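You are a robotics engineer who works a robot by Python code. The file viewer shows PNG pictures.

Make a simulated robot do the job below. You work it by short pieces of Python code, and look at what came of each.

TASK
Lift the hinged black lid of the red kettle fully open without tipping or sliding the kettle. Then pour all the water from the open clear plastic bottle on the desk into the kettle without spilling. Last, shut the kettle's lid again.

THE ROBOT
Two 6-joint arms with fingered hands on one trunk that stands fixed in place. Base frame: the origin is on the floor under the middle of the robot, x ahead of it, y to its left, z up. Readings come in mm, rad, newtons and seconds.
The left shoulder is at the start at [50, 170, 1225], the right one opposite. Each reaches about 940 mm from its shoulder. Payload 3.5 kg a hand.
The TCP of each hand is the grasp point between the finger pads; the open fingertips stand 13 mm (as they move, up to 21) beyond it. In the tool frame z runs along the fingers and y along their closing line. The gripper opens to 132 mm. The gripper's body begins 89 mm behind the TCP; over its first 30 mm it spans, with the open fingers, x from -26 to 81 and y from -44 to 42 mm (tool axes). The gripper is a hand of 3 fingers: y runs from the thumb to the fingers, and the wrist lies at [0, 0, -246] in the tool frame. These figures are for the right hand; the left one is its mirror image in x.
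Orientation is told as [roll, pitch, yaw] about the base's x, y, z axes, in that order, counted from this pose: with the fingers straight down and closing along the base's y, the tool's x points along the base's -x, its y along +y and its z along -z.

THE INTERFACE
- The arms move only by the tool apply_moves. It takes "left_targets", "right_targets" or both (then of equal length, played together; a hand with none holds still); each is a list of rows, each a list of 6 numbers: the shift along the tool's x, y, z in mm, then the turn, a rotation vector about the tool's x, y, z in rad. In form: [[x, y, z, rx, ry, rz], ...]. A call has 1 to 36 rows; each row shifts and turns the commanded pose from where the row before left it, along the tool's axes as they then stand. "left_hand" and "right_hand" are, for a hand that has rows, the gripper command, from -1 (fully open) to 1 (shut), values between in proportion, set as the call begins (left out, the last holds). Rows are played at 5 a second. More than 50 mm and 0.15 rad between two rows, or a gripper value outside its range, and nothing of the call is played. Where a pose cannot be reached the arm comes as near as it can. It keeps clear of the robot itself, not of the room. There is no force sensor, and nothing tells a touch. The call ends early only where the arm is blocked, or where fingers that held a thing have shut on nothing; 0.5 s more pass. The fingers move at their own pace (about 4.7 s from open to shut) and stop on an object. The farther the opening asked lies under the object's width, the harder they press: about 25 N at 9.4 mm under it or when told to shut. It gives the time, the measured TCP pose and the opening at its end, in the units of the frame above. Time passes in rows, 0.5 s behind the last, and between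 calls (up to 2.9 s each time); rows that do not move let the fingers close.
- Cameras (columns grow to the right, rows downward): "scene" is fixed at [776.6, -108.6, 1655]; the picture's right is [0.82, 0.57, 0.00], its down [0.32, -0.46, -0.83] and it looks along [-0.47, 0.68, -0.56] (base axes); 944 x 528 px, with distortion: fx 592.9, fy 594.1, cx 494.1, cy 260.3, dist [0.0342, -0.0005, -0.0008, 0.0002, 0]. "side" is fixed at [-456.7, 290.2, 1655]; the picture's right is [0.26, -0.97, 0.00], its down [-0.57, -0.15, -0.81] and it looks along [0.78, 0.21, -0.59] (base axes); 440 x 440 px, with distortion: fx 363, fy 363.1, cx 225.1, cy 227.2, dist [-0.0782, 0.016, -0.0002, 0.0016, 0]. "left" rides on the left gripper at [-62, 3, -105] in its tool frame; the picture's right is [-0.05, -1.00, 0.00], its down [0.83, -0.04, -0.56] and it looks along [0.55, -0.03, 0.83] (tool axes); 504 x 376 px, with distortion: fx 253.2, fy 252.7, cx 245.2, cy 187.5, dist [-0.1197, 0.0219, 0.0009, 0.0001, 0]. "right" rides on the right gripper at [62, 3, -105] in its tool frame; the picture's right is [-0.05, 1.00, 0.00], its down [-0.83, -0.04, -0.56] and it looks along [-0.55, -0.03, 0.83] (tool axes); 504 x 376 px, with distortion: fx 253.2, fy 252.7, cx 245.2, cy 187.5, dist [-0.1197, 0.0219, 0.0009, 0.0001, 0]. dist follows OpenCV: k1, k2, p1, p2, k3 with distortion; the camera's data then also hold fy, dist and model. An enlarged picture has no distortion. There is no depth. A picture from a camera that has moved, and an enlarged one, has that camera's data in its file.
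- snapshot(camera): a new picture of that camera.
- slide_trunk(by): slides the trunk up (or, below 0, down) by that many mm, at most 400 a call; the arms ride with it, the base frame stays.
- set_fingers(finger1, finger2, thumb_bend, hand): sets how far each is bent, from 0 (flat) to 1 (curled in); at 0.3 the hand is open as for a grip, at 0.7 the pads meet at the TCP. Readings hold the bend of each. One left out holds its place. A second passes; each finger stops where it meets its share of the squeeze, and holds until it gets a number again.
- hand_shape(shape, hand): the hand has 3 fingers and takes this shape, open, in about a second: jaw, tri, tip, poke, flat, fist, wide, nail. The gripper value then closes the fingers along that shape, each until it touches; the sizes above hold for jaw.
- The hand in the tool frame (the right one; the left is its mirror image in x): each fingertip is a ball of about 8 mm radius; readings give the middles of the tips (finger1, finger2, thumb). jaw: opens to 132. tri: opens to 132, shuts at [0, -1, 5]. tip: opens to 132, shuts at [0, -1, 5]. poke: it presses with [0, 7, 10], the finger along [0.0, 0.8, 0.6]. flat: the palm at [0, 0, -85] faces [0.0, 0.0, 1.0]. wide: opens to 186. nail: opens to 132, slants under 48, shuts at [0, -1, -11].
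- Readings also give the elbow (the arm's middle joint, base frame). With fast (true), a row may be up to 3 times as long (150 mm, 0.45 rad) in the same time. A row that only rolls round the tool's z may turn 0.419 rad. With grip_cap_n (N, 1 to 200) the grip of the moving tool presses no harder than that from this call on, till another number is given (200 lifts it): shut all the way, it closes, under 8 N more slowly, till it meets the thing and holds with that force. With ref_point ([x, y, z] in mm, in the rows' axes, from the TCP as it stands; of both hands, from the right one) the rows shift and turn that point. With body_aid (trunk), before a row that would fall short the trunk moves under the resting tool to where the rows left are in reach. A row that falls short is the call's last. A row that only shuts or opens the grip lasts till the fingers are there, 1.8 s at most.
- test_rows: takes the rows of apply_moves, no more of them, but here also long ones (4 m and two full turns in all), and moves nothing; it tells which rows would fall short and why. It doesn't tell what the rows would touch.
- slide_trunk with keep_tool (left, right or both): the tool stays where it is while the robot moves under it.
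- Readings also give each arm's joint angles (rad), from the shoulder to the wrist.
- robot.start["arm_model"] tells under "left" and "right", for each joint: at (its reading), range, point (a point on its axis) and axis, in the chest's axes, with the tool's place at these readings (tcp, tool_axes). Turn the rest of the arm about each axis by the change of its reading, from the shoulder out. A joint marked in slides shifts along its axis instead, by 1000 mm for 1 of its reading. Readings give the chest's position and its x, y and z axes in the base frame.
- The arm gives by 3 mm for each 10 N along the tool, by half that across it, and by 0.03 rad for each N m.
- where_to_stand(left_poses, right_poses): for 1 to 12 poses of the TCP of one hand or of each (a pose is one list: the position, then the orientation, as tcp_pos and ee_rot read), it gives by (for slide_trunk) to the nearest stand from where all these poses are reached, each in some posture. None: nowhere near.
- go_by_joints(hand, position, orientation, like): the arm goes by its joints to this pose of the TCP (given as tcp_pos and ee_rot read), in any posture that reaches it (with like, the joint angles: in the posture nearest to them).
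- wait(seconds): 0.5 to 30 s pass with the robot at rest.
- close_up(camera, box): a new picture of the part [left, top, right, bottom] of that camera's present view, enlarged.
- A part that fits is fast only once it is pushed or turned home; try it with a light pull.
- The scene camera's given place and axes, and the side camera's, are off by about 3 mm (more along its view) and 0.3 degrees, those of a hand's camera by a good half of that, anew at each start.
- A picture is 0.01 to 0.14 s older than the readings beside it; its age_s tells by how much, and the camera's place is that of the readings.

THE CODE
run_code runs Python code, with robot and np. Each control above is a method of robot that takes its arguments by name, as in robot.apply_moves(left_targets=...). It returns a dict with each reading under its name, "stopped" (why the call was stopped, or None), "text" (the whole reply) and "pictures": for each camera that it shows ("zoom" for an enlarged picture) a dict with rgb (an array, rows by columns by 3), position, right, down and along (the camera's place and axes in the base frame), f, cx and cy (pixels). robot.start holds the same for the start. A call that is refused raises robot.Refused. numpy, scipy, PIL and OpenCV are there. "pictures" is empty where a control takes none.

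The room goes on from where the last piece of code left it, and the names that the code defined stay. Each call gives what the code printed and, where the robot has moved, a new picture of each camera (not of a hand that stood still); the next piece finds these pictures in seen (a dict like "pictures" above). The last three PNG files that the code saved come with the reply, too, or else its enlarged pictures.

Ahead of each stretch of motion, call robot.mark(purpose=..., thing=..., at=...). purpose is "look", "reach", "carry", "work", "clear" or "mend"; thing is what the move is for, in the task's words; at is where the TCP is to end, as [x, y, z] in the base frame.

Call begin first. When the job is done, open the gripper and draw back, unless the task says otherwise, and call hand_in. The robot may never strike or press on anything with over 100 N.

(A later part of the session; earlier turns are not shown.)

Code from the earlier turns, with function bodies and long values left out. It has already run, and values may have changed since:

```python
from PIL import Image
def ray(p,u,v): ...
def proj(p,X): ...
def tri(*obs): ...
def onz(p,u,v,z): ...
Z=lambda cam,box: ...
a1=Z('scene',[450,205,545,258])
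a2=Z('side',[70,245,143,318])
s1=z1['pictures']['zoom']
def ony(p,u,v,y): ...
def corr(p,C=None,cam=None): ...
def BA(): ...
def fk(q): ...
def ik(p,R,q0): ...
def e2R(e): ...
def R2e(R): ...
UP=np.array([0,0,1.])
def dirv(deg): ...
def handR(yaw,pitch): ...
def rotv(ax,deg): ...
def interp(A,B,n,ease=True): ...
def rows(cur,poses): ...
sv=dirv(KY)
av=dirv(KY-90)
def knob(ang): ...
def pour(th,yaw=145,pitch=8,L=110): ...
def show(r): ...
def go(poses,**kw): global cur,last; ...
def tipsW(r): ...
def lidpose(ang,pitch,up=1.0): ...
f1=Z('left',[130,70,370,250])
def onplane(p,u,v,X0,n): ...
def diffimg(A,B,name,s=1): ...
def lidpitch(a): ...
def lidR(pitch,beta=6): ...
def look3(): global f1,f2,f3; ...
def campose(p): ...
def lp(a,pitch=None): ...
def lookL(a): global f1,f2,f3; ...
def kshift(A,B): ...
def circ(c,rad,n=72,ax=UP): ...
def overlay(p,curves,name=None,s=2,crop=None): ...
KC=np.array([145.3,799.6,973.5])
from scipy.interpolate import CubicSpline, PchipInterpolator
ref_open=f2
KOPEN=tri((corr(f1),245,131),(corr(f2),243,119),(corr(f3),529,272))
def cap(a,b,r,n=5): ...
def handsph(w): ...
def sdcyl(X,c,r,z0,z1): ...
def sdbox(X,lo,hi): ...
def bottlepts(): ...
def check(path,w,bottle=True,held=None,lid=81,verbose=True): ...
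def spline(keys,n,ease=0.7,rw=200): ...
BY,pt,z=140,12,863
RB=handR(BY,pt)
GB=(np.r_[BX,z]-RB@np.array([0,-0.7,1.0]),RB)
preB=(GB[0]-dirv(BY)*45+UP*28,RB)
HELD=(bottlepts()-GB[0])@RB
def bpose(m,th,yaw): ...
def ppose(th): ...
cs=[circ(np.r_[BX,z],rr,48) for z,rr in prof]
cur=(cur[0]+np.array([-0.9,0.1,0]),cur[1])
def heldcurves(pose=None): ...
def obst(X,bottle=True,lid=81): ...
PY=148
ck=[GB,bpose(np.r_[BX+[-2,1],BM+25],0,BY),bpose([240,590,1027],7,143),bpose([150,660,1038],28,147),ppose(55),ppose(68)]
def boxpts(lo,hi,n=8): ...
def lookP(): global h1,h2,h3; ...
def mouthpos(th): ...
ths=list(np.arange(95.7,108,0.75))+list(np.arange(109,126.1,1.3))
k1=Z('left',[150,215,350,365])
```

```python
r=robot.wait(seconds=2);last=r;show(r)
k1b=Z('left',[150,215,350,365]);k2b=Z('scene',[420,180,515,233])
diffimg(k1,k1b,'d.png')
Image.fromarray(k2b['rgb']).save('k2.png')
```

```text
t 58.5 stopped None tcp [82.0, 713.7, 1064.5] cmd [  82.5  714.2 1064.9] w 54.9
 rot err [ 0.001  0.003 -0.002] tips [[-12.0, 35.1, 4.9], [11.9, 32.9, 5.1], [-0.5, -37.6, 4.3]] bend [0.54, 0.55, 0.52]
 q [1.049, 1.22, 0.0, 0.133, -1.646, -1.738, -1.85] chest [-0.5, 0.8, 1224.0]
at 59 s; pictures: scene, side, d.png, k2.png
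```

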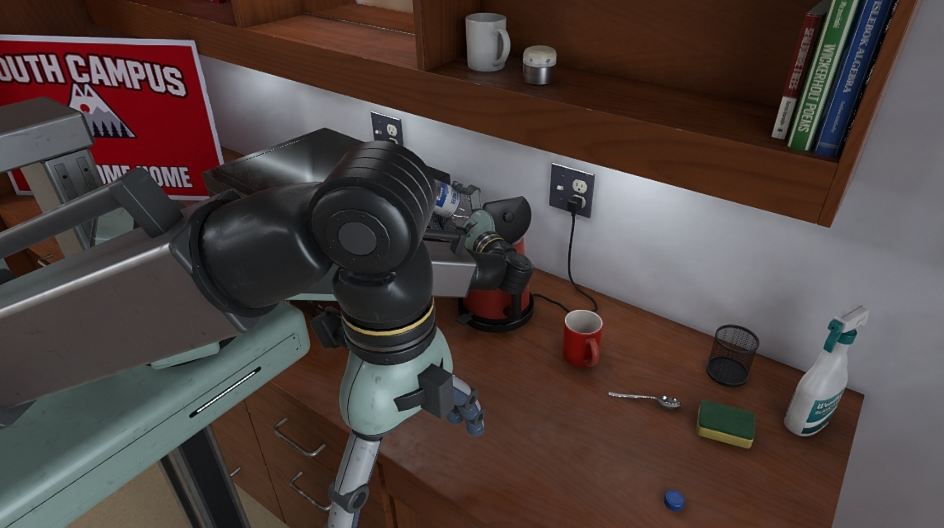

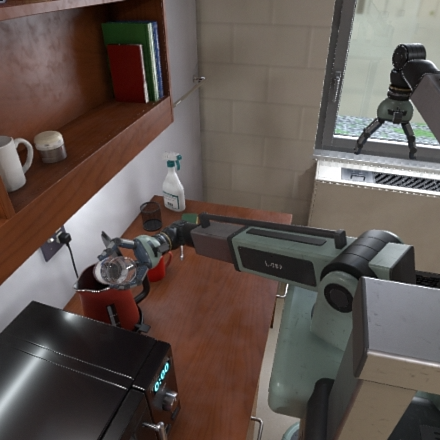

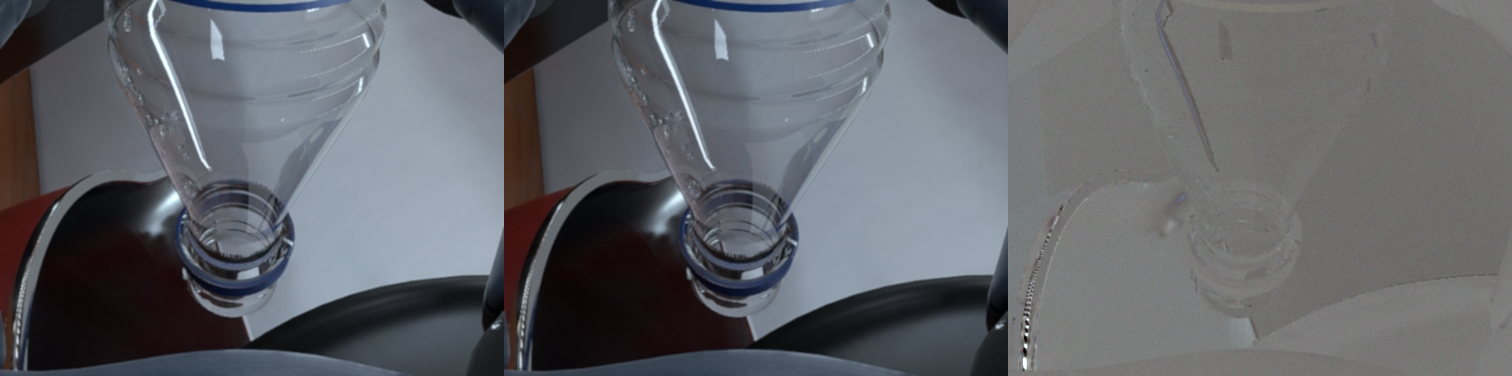

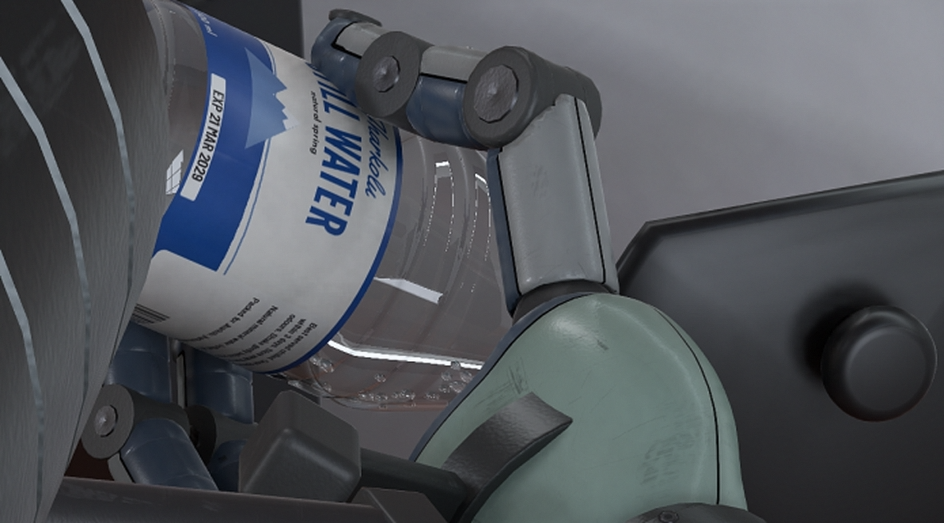

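```python
Rend=rotv(dirv(BY),0.7)@RB
END=(GB[0]+np.array([0,0,-0.6]),Rend)
keys=[cur,ppose(110),ppose(95),ppose(80),ppose(68),ppose(55),ck[3],ck[2],(ck[1][0],Rend),END]
ret=spline(keys,32,ease=0.85)
ret=ret[:-1]+[((ret[-2][0]*0.35+END[0]*0.65),Rend),END]
check(ret,56,bottle=False,held=HELD)
t=robot.test_rows(left_targets=rows(cur,ret))['text'];print(t)
print(np.array([p for p,R in ret[-6:]]).round(1))
if t.startswith('every row'):
    robot.mark(purpose='carry',thing='clear plastic bottle',at=[float(v) for v in END[0]])
    r=go(ret)
    h1=robot.snapshot(camera='left')['pictures']['left'];h1['cam']='left'
    _=overlay(h1,cs,'h1.png')
    h2=Z('side',[165,230,275,340]);h2['cam']='side';_=overlay(h2,cs[::5],'h2.png')
```

```text
clear {('fing', 'lid'): (16, 0), ('fing', 'kettle'): (25, 11), ('fing', 'knob'): (50, 0), ('body', 'lid'): (17, 0), ('body', 'knob'): (32, 0), ('body', 'kettle'): (42, 9), ('box', 'kettle'): (39, 9), ('box', 'lid'): (8, 4), ('box', 'knob'): (29, 0), ('held', 'lid'): (23, 0), ('held', 'kettle'): (11, 9), ('held', 'mw'): (29, 13), ('held', 'desk'): (-1, 32), ('cam', 'desk'): (36, 32)}
qmin [ 0.486  1.002  0.     0.082 -1.637 -1.785 -1.829] qmax [ 1.057  1.219  0.     0.157 -1.177 -1.628  0.638]
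n 33 max step 24.13308287696237 0.12824186936711693
every row is in reach
left fingertips at the last pose, as now bent (base frame): [[315.0, 579.0, 849.0], [310.0, 581.0, 873.0], [267.0, 524.0, 862.0]]
[[289.4 553.8 895.8]
 [293.9 551.6 885.6]
 [295.1 551.  875.5]
 [295.2 551.  867.5]
 [295.2 551.  864.3]
 [295.2 551.  862.6]]
t 65.7 stopped None tcp [294.2, 551.5, 863.7] cmd [295.2 551.  862.6] w 54.9
 rot err [-0.001 -0.001  0.004] tips [[-12.0, 35.1, 4.9], [11.9, 32.9, 5.1], [-0.5, -37.6, 4.3]] bend [0.54, 0.55, 0.52]
 q [0.483, 1.004, 0.0, 0.157, -1.176, -1.777, 0.639] chest [-0.3, 0.5, 1224.0]
at 66 s; pictures: scene, left, side, h1.png, h2.png
```

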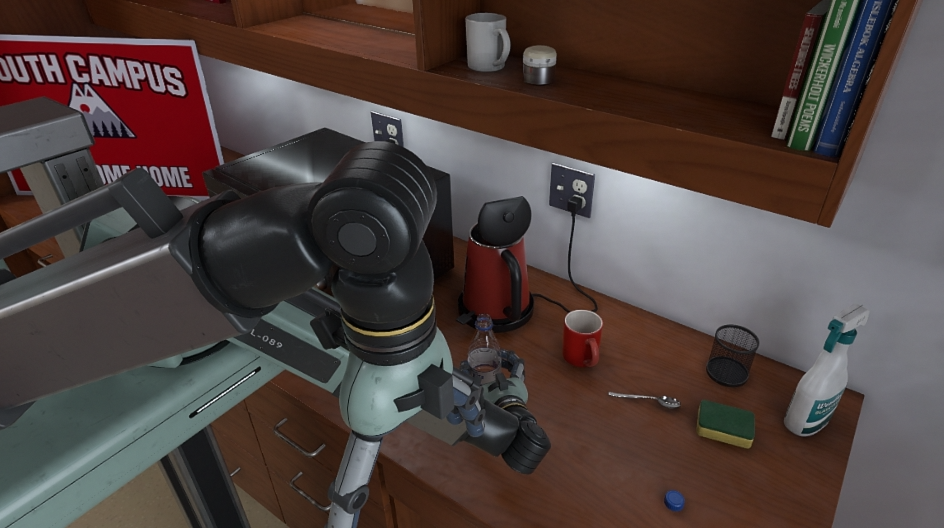

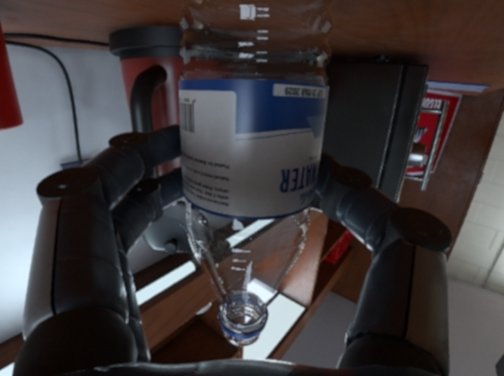

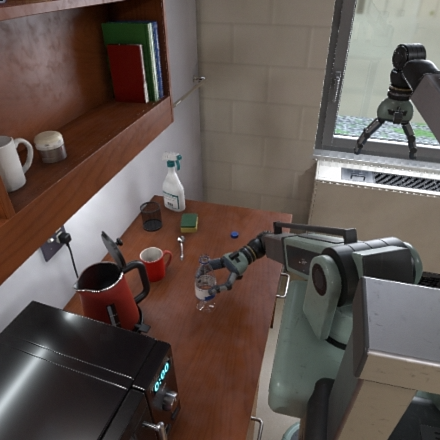

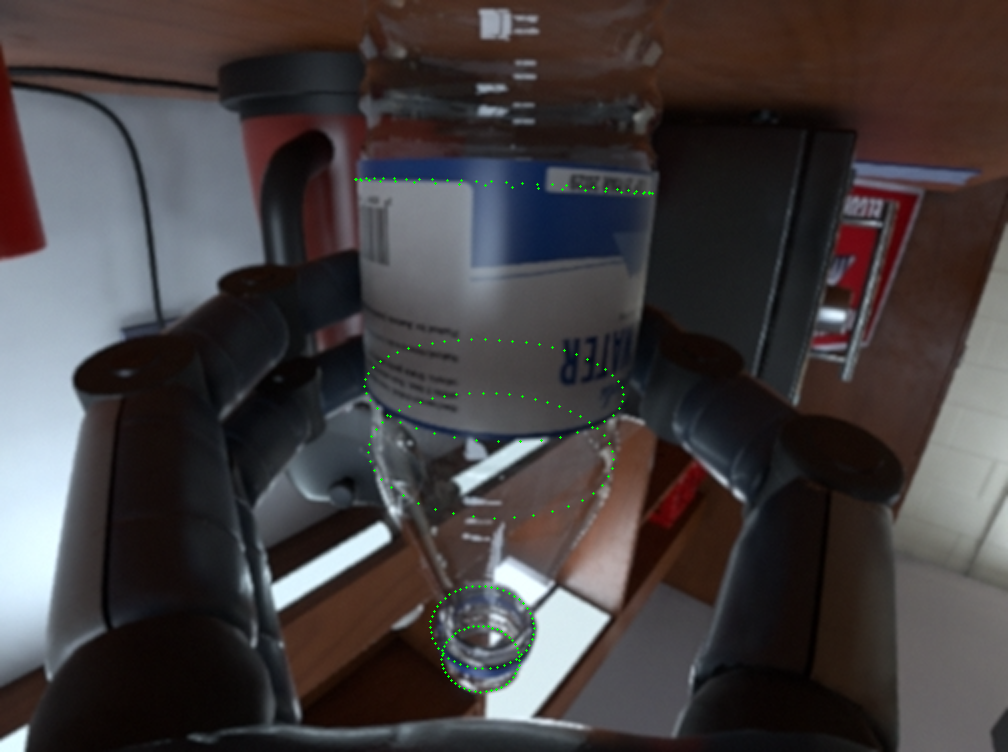

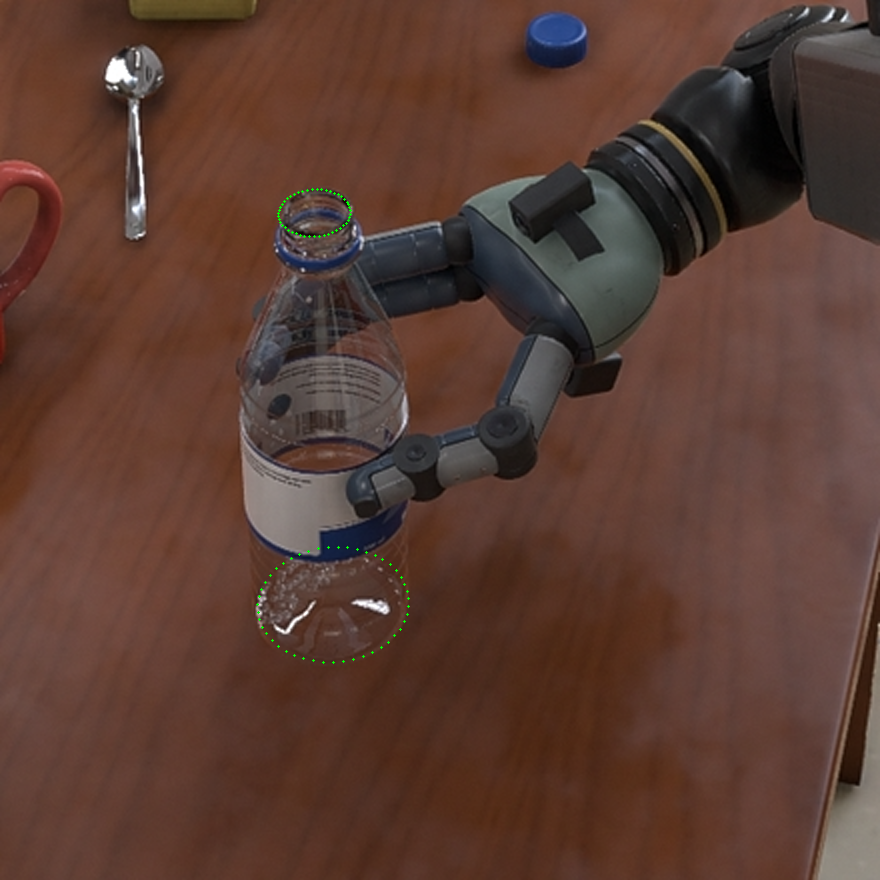

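```python
def lidpitch(a): return float(PchipInterpolator([-5,0,20,40,60,81,90],[75.8,72,57,42,27,11,4])(a))
DK=KOPEN[0]-knob(81);print(DK)
def lp2(a):
    p,R=lp(a);return (p+DK*np.clip(a/81,0,1),R)
GL=lp2(81);preL=(GL[0]-GL[1][:,2]*28,GL[1])
keys=[cur,preB,(GB[0]-dirv(BY)*64+UP*88,RB),(np.array([342,550,1025.]),handR(BY+1,12)),(np.array([305,650,1068.]),lidR(12,3)),(GL[0]-GL[1][:,2]*65,GL[1]),preL]
pa=spline(keys,18)
check(pa[:7],110);check(pa[7:],80)
t=robot.test_rows(left_targets=rows(cur,pa))['text'];print(t)
robot.mark(purpose='clear',thing='clear plastic bottle',at=[float(v) for v in cur[0]])
r=robot.hand_shape(shape='tip',hand='left');show(r)
h2=Z('side',[165,230,275,340]);h2['cam']='side';_=overlay(h2,cs[::5],'h2.png')
```

```text
[ 0.933 -0.569 -0.955]
clear {('fing', 'bottle'): (19, 0), ('body', 'bottle'): (52, 0), ('cam', 'desk'): (40, 0), ('box', 'bottle'): (52, 0)}
qmin [ 0.371  1.012  0.     0.132 -1.185 -1.94   0.469] qmax [ 0.468  1.226  0.     0.159 -1.14  -1.79   0.637]
n 7 max step 31.162075332225786 0.004191887725527966
clear {('fing', 'bottle'): (39, 0), ('fing', 'knob'): (30, 10), ('fing', 'lid'): (26, 10)}
qmin [ 0.424  1.276  0.     0.131 -1.383 -1.934  0.233] qmax [ 0.85   1.382  0.     0.145 -1.215 -1.533  0.409]
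n 11 max step 33.08596718338425 0.021036660404508915
every row is in reach
left fingertips at the last pose, as now bent (base frame): [[250.0, 767.0, 1046.0], [245.0, 768.0, 1069.0], [201.0, 713.0, 1056.0]]
t 66.6 stopped None tcp [294.3, 551.5, 863.9] cmd [295.2 551.  862.6] w 130.3
 rot err [-0.001 -0.001  0.004] tips [[-12.1, 70.3, 5.8], [11.9, 70.3, 5.6], [0.5, -72.7, 5.1]] bend [0.32, 0.32, 0.32]
 q [0.483, 1.004, 0.0, 0.155, -1.176, -1.777, 0.639] chest [-0.3, 0.4, 1224.0]
at 67 s; pictures: scene, left, side, h2.png
```

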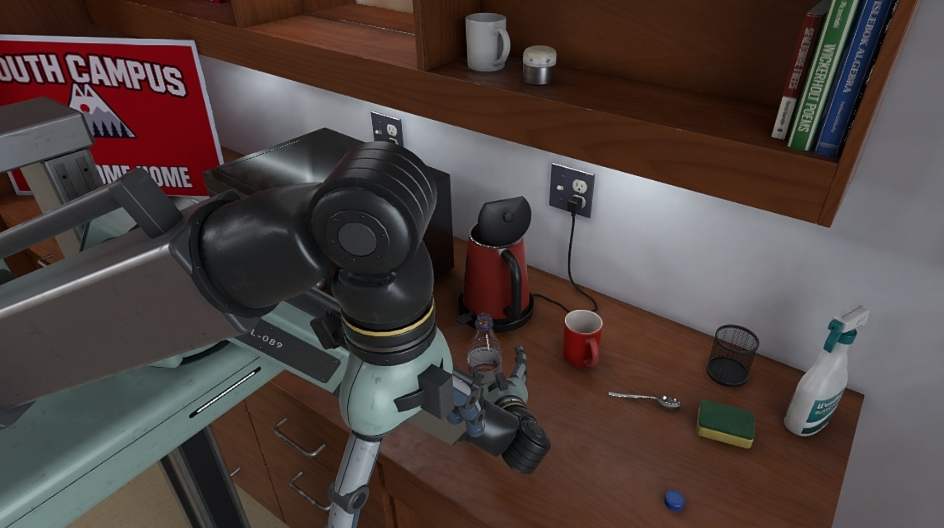

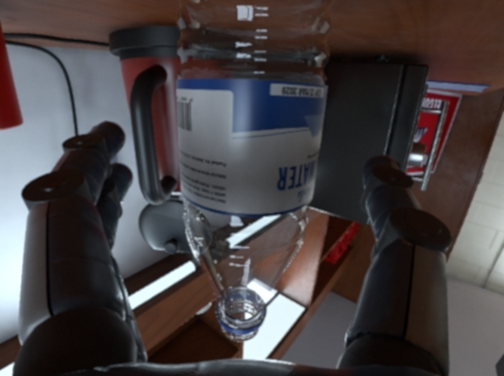

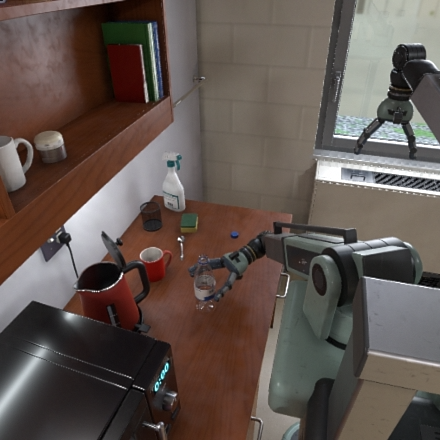

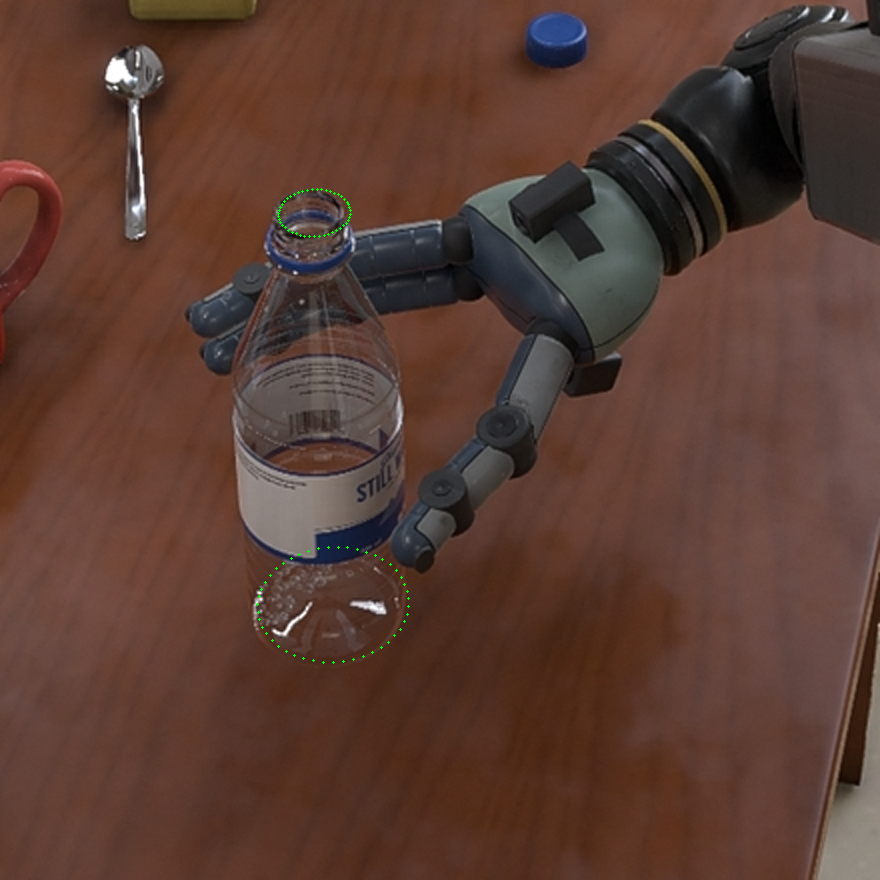

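```python
robot.mark(purpose='reach',thing='lid of the red kettle',at=[float(v) for v in GL[0]])
r=go(pa,left_hand=0.4,grip_cap_n=10)
ref2=ref_open
lookL(81)
print(proj(corr(f1),KOPEN[0]))
```

```text
t 70.7 stopped None tcp [229.1, 738.9, 1057.5] cmd [ 228.7  739.1 1057.9] w 38.7
 rot err [ 0.     0.005 -0.002] tips [[-11.9, 28.1, 4.7], [12.4, 28.4, 5.7], [0.1, -28.6, 4.5]] bend [0.58, 0.58, 0.58]
 q [0.846, 1.354, 0.0, 0.138, -1.386, -1.536, 0.232] chest [-0.4, 0.7, 1224.0]
[[-12.96   26.007  30.907]
 [ 11.298  26.476  29.199]
 [ -0.994 -30.364  24.743]]
[[248. 168.]
 [359. 234.]
 [142. 212.]]
[[241. 120.]
 [226. 134.]
 [169.  73.]]
[[528. 270.]
 [378. 180.]
 [617. 140.]]
kettle shift px [([-0.0, -0.0], 1.0), ([0.0, 0.0], 1.0), ([0.20000000298023224, -0.10000000149011612], 1.0)]
[[247.372 165.76 ]]
at 71 s; pictures: scene, left, side, 145_zoom.png, 146_zoom.png, 147_zoom.png
```

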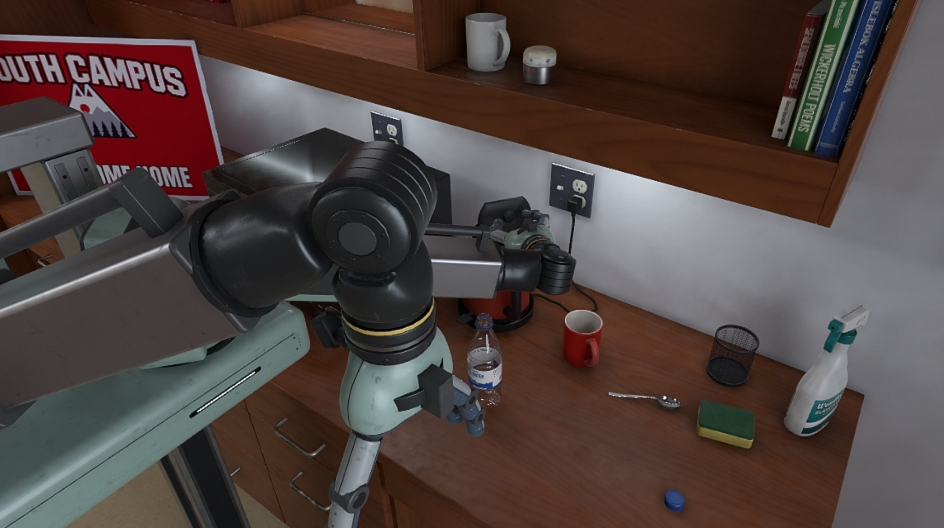

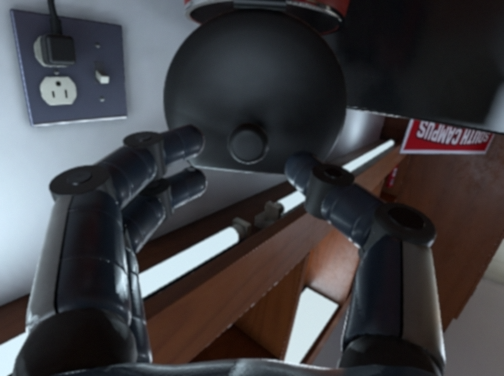

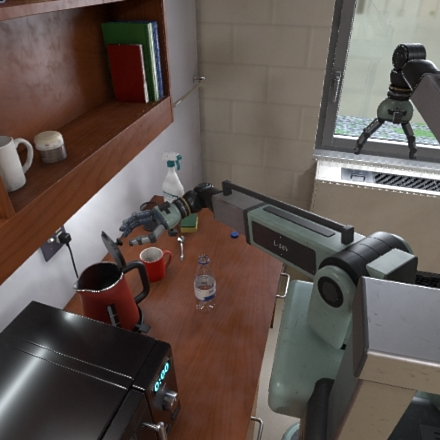

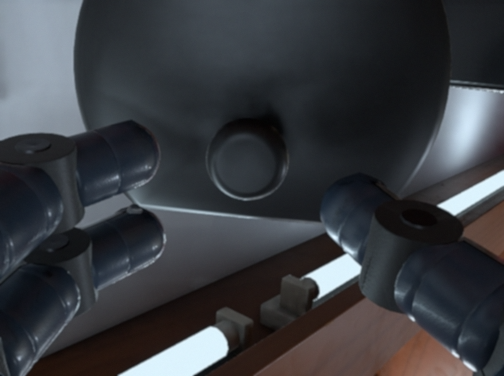

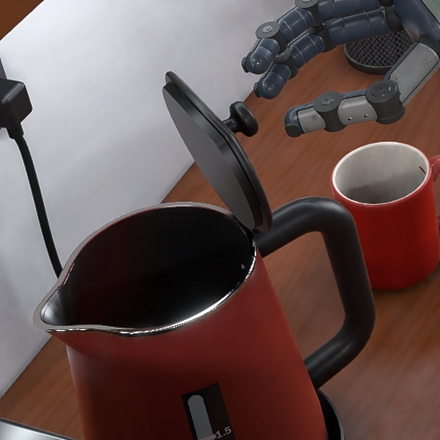

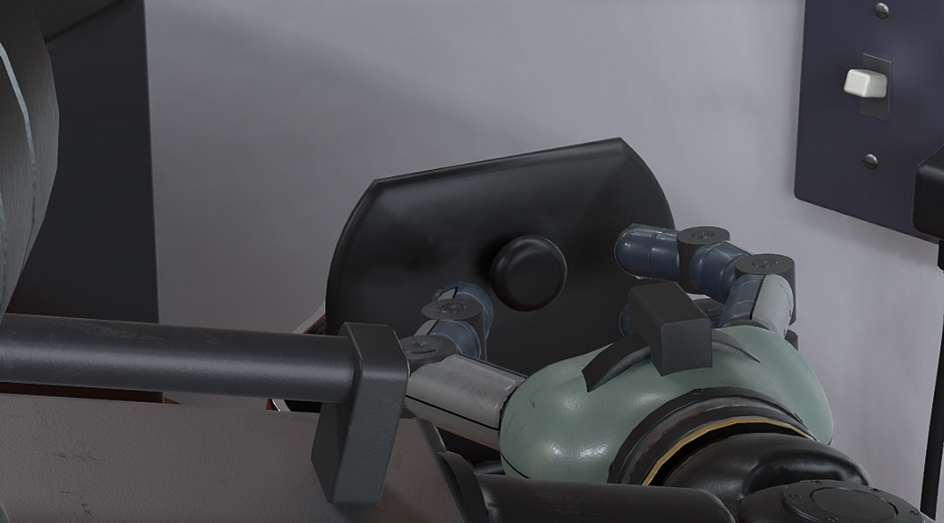

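```python
DK=DK+np.array([0,0,-0.5])-av*0.4
GL=lp2(81)
r=go(interp(cur,GL,4))
r=go([GL]*5,left_hand=1,grip_cap_n=10)
lookL(81)
```

```text
t 72.1 stopped None tcp [208.0, 756.6, 1053.2] cmd [ 207.7  756.9 1052.1] w 38.7
 rot err [-0.     0.004 -0.002] tips [[-11.9, 28.1, 4.7], [12.4, 28.4, 5.7], [0.1, -28.6, 4.5]] bend [0.58, 0.58, 0.58]
 q [0.897, 1.346, 0.0, 0.14, -1.398, -1.485, 0.232] chest [-0.4, 0.7, 1224.0]
t 74.6 stopped None tcp [207.6, 757.1, 1053.2] cmd [ 207.7  756.9 1052.1] w 15.4
 rot err [-0.001  0.003 -0.004] tips [[-12.6, 13.7, 4.3], [12.1, 11.7, 5.6], [0.6, -19.2, 4.4]] bend [0.67, 0.67, 0.64]
 q [0.897, 1.346, 0.0, 0.14, -1.398, -1.484, 0.232] chest [-0.5, 0.8, 1224.0]
[[-13.527  14.219   1.479]
 [ 11.116  12.45   -0.836]
 [ -0.348 -18.437  -2.594]]
[[244. 213.]
 [372. 281.]
 [123. 254.]]
[[241. 120.]
 [226. 134.]
 [169.  73.]]
[[528. 270.]
 [378. 180.]
 [617. 140.]]
kettle shift px [([0.10000000149011612, -0.10000000149011612], 1.0), ([0.10000000149011612, -0.0], 1.0), ([0.30000001192092896, -0.10000000149011612], 0.99)]
at 75 s; pictures: scene, left, side, 151_zoom.png, 152_zoom.png, 153_zoom.png
```

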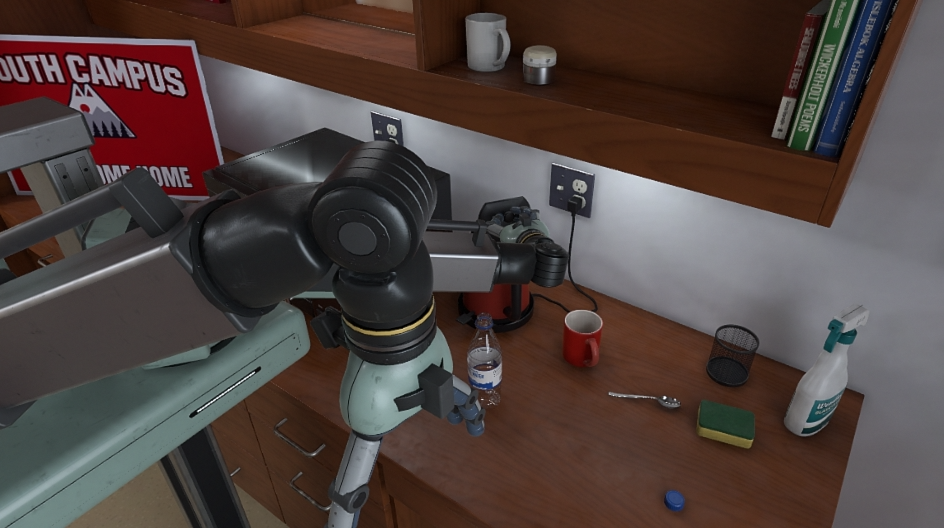

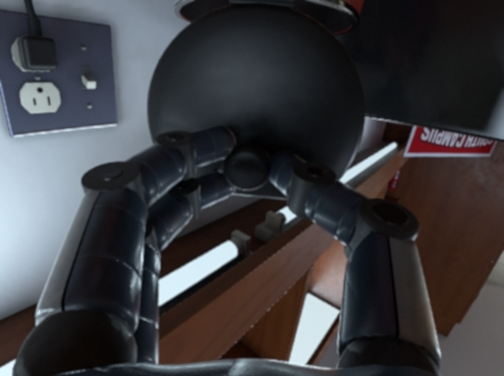

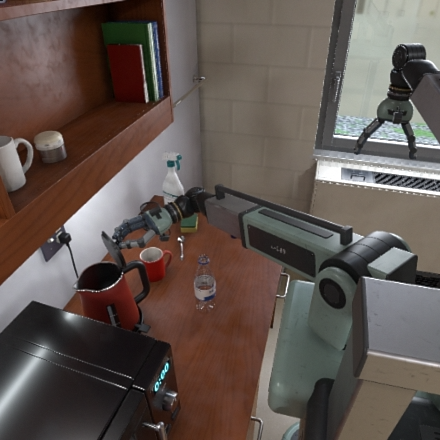

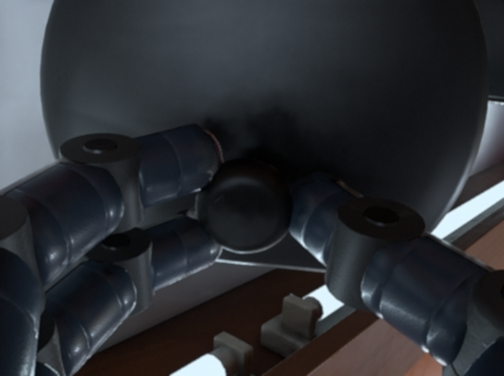

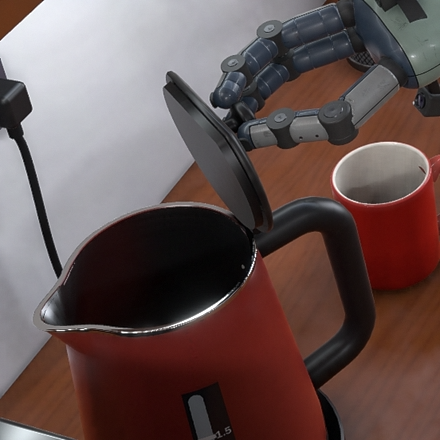

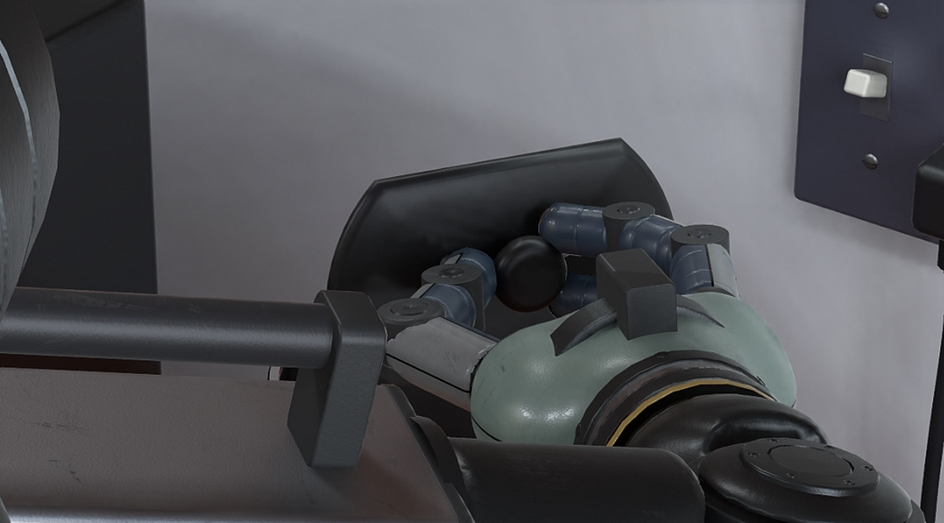

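```python
angs=[79,76,72,67,62,57,52,47,42,37,32,27,22,17.5,13,9,6,3.5,1.5,0,-1]
pa=[lp2(a) for a in angs]
print('max wrist y',max((p-246*R[:,2])[1] for p,R in pa))
robot.mark(purpose='work',thing='lid of the red kettle',at=[float(v) for v in pa[-1][0]])
r=go(pa)
lookL(0)
```

```text
max wrist y 745.15008648598
t 79.2 stopped None tcp [136.2, 808.0, 1000.3] cmd [135.6 807.8 999.9] w 16.4
 rot err [ 0.001 -0.004 -0.005] tips [[-12.2, 12.8, 3.9], [12.0, 10.5, 4.7], [0.6, -19.2, 4.4]] bend [0.68, 0.68, 0.63]
 q [1.349, 1.59, 0.0, 0.168, -0.234, -1.377, -0.387] chest [-0.5, 0.7, 1224.0]
[[-12.294  14.018  -4.07 ]
 [ 11.155  11.915   2.039]
 [  1.232 -17.686  -4.084]]
[[246. 212.]
 [378. 244.]
 [131. 219.]]
[[130. 245.]
 [118. 327.]
 [ 67. 257.]]
[[434. 293.]
 [293. 323.]
 [510. 282.]]
kettle shift px [([-3.799999952316284, -0.20000000298023224], 0.82), ([0.10000000149011612, 0.0], 1.0), ([-0.10000000149011612, 0.10000000149011612], 1.0)]
at 79 s; pictures: scene, left, side, 156_zoom.png, 157_zoom.png, 158_zoom.png
```

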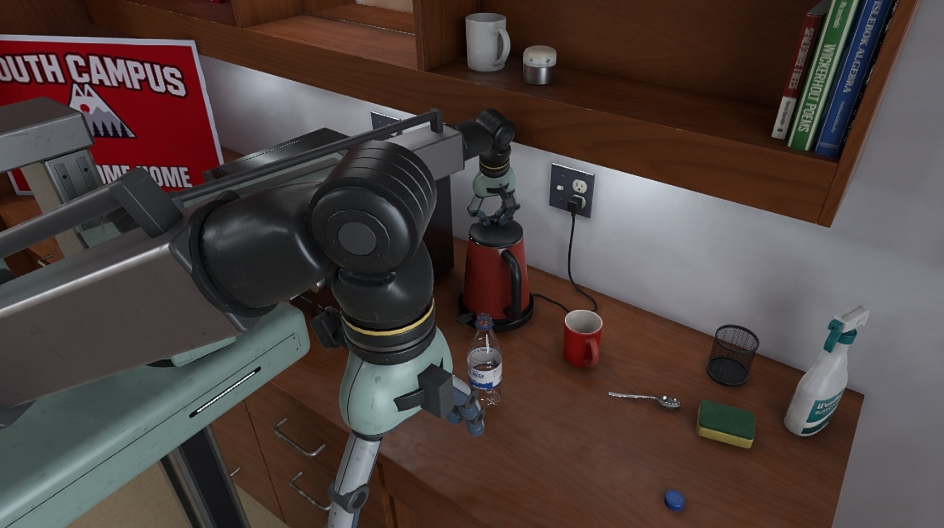

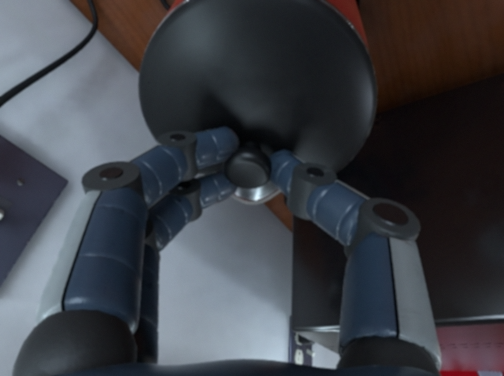

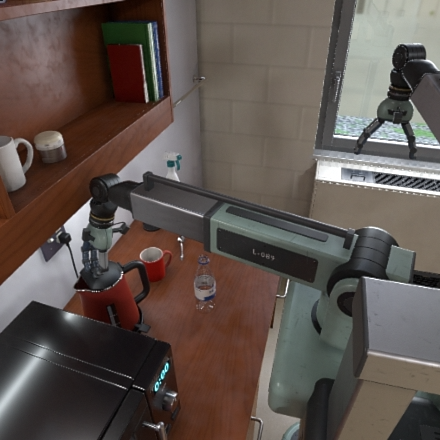

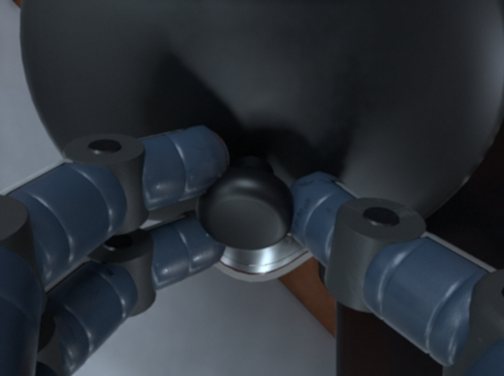

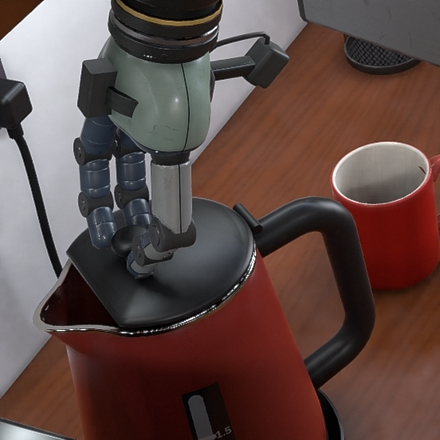

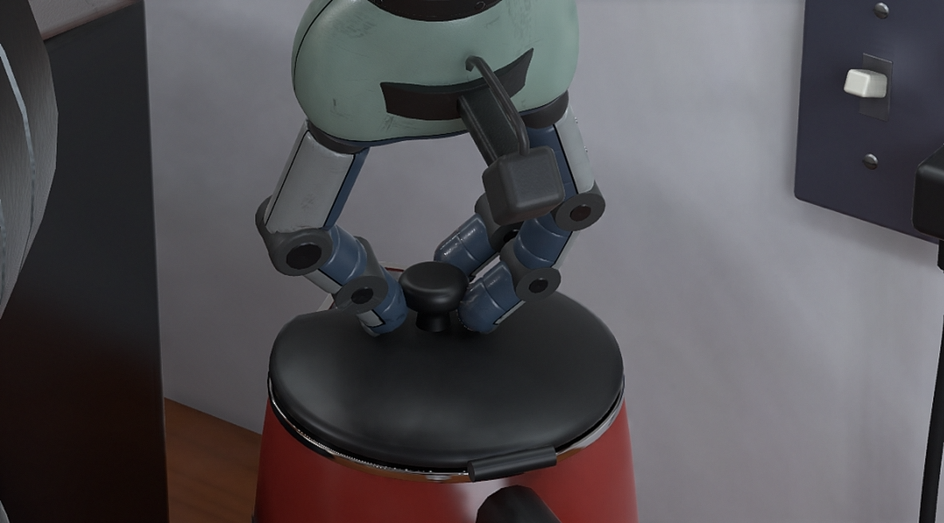

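```python
a1c=Z('scene',[450,205,545,258]);a2c=Z('side',[70,245,143,318])
diffimg(a2,a2c,'d.png')
Image.fromarray(np.hstack([a1['rgb'][80:460,160:660],a1c['rgb'][80:460,160:660]])).resize((1600,608)).save('e.png')
```

```text
at 79 s; pictures: d.png, e.png
```

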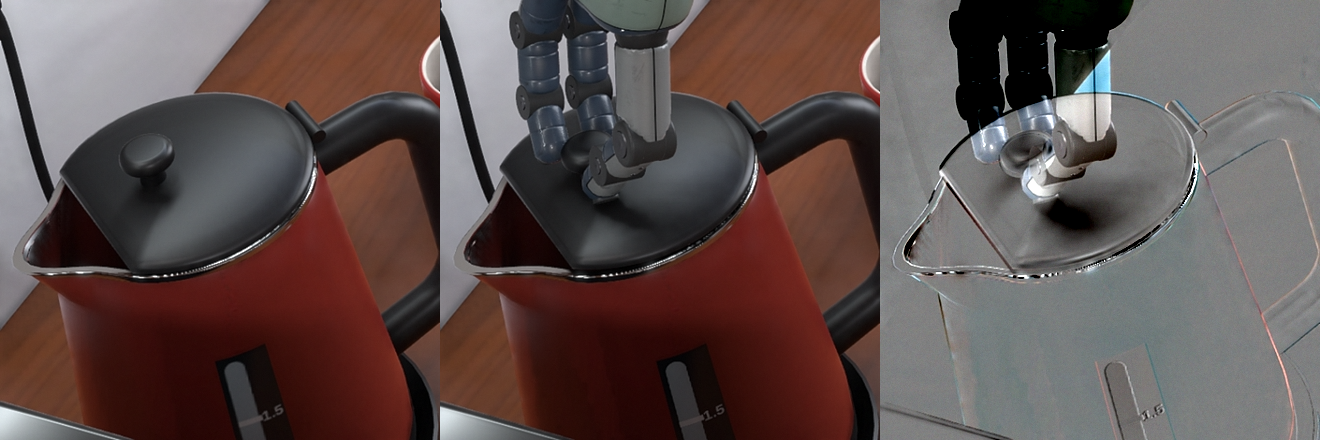

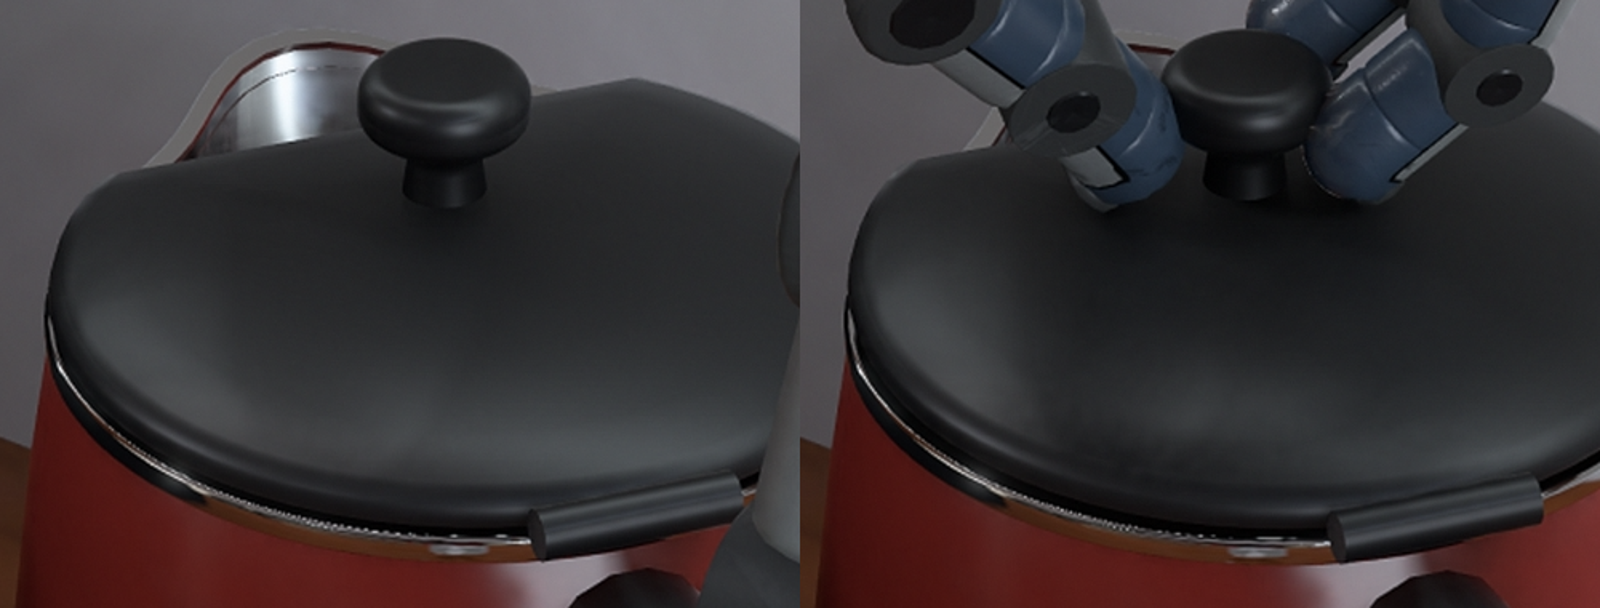

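```python
pa=[(cur[0]-UP*d+sv*0.25*min(d,1.6),cur[1]) for d in (1.6,3.2)]
robot.mark(purpose='work',thing='lid of the red kettle',at=[float(v) for v in pa[-1][0]])
r=go(pa)
a1c=Z('scene',[450,205,545,258]);a2c=Z('side',[70,245,143,318])
diffimg(a2,a2c,'d.png')
Image.fromarray(np.hstack([a1['rgb'][80:460,160:660],a1c['rgb'][80:460,160:660]])).resize((1600,608)).save('e.png')
```

```text
t 79.8 stopped None tcp [134.9, 809.1, 1000.1] cmd [135.3 808.  996.7] w 16.5
 rot err [ 0.001 -0.004 -0.005] tips [[-12.2, 12.8, 3.9], [12.0, 10.5, 4.7], [0.6, -19.2, 4.4]] bend [0.68, 0.68, 0.63]
 q [1.349, 1.587, 0.0, 0.168, -0.236, -1.372, -0.386] chest [-0.7, 0.7, 1224.0]
at 80 s; pictures: scene, side, d.png, e.png
```

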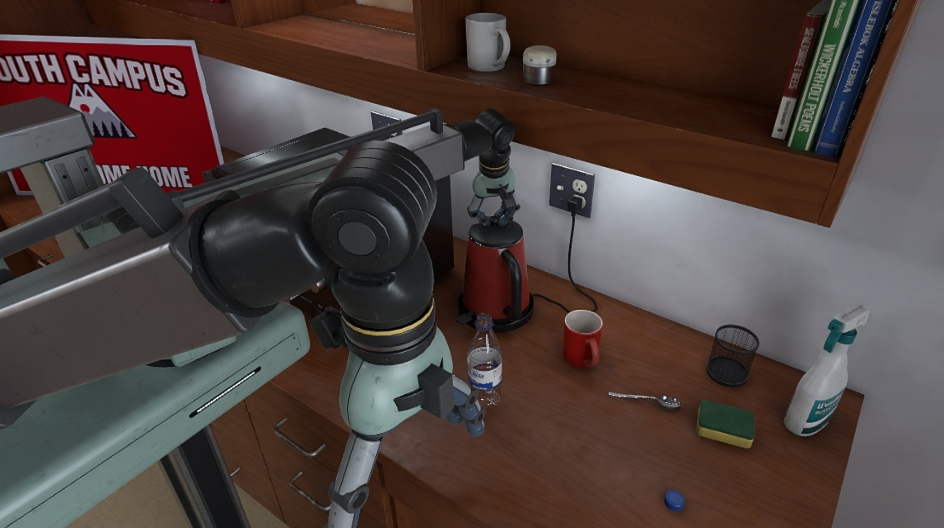

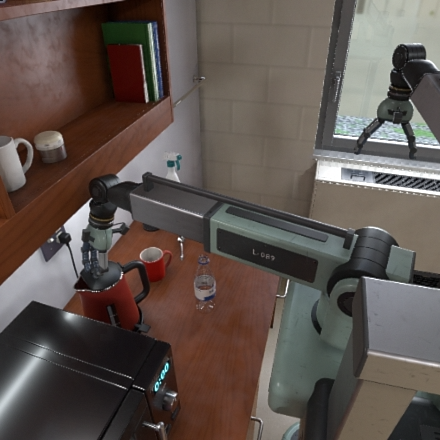

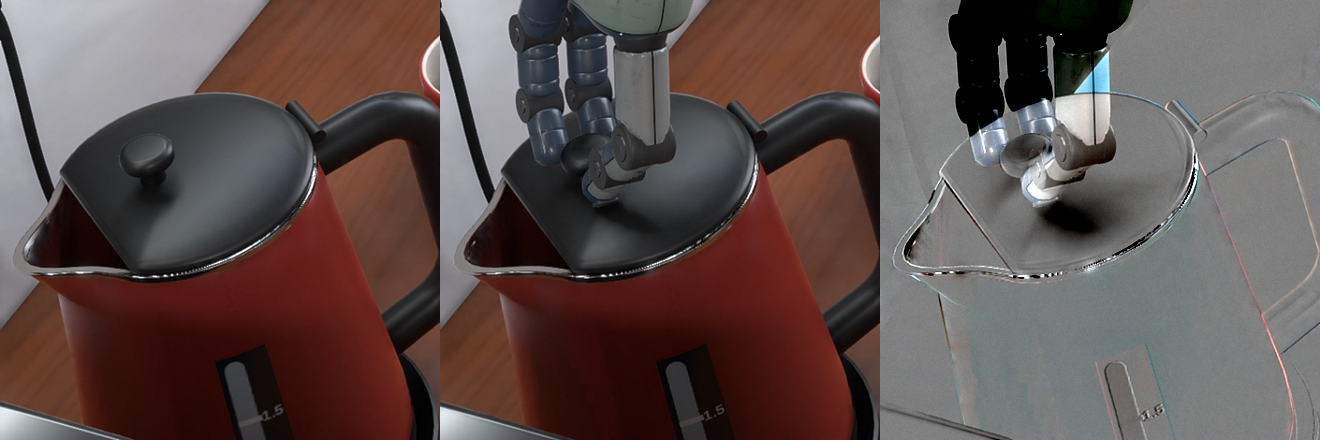

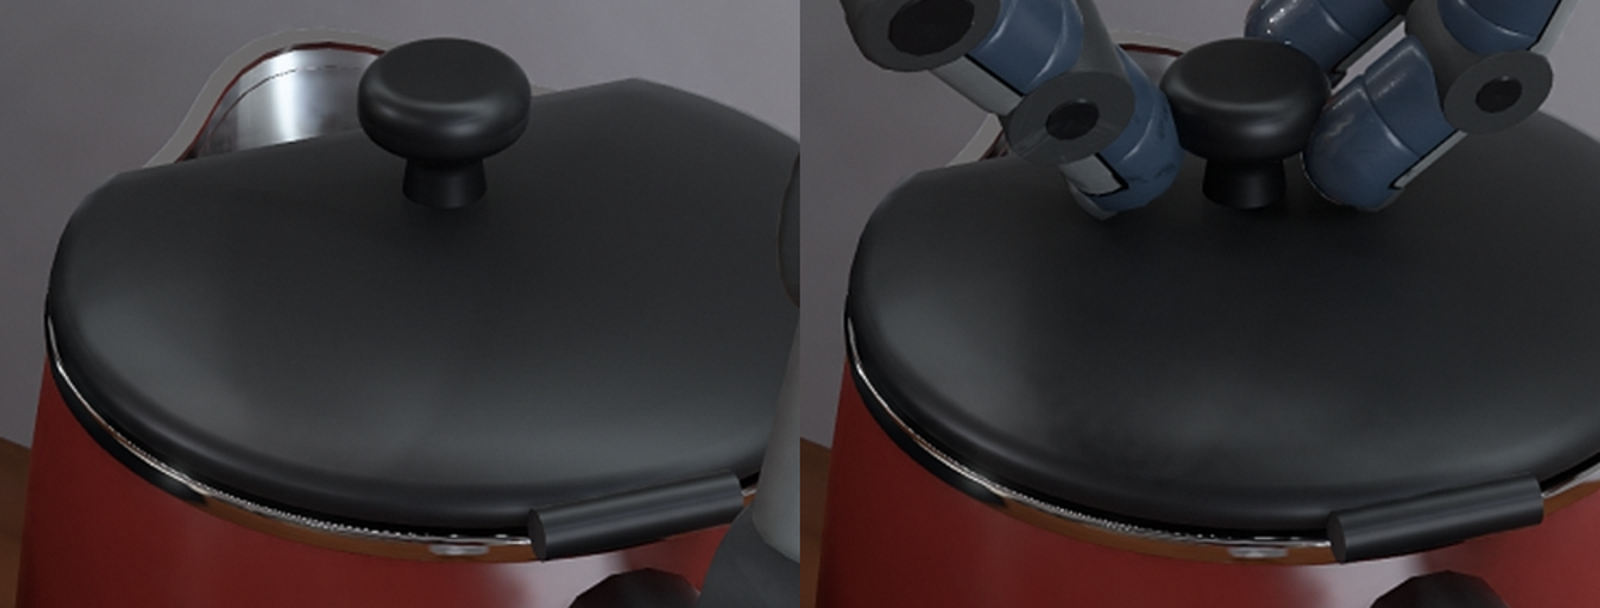

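```python
p0,R0=cur;bk=-R0[:,2]
pa=[(p0+UP*d,R0) for d in (0.6,1.4,2.0,3.0)]
pa+=spline([pa[-1],(p0+UP*3+bk*30,R0),(np.array([160,765,1080.]),R0),(np.array([200,680,1135.]),R0)],10,ease=0.8)
print('max wrist y',max((p-246*R[:,2])[1] for p,R in pa));check(pa[7:],132,lid=0)
t=robot.test_rows(left_targets=rows(cur,pa))['text'];print(t)
if t.startswith('every row'):
    robot.mark(purpose='clear',thing='lid of the red kettle',at=[float(v) for v in pa[-1][0]])
    r=go(pa,left_hand=-1)
    a1c=Z('scene',[450,205,545,258]);a2c=Z('side',[70,245,143,318]);s1c=Z('scene',[430,190,590,350])
    diffimg(a2,a2c,'d.png')
    Image.fromarray(np.hstack([a1['rgb'][80:460,160:660],a1c['rgb'][80:460,160:660]])).resize((1600,608)).save('e.png')
    Image.fromarray(np.hstack([s1['rgb'][:,200:800],s1c['rgb'][:,200:800]])).save('f.png')
```

```text
max wrist y 745.3795170605204
clear {('fing', 'shelf'): (21, 1), ('body', 'shelf'): (2, 0), ('cam', 'shelf'): (55, 0), ('box', 'shelf'): (9, 0), ('arm', 'shelf'): (40, 0)}
qmin [ 1.161  1.7    0.     0.089 -0.273 -1.685 -0.37 ] qmax [ 1.308  1.857  0.     0.152 -0.244 -1.496 -0.272]
n 7 max step 28.637636050455086 0.0
every row is in reach
left fingertips at the last pose, as now bent (base frame): [[216.0, 683.0, 1129.0], [196.0, 696.0, 1135.0], [188.0, 665.0, 1129.0]]
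t 84.3 stopped None tcp [198.8, 678.9, 1136.3] cmd [ 200.  680. 1135.] w 131.7
 rot err [ 0.001  0.002 -0.005] tips [[-11.6, 73.6, 4.7], [11.9, 73.7, 4.9], [0.0, -75.0, 4.6]] bend [0.3, 0.3, 0.3]
 q [1.159, 1.862, 0.0, 0.087, -0.276, -1.688, -0.276] chest [-0.5, 0.7, 1224.0]
at 84 s; pictures: scene, left, side, d.png, e.png, f.png
```

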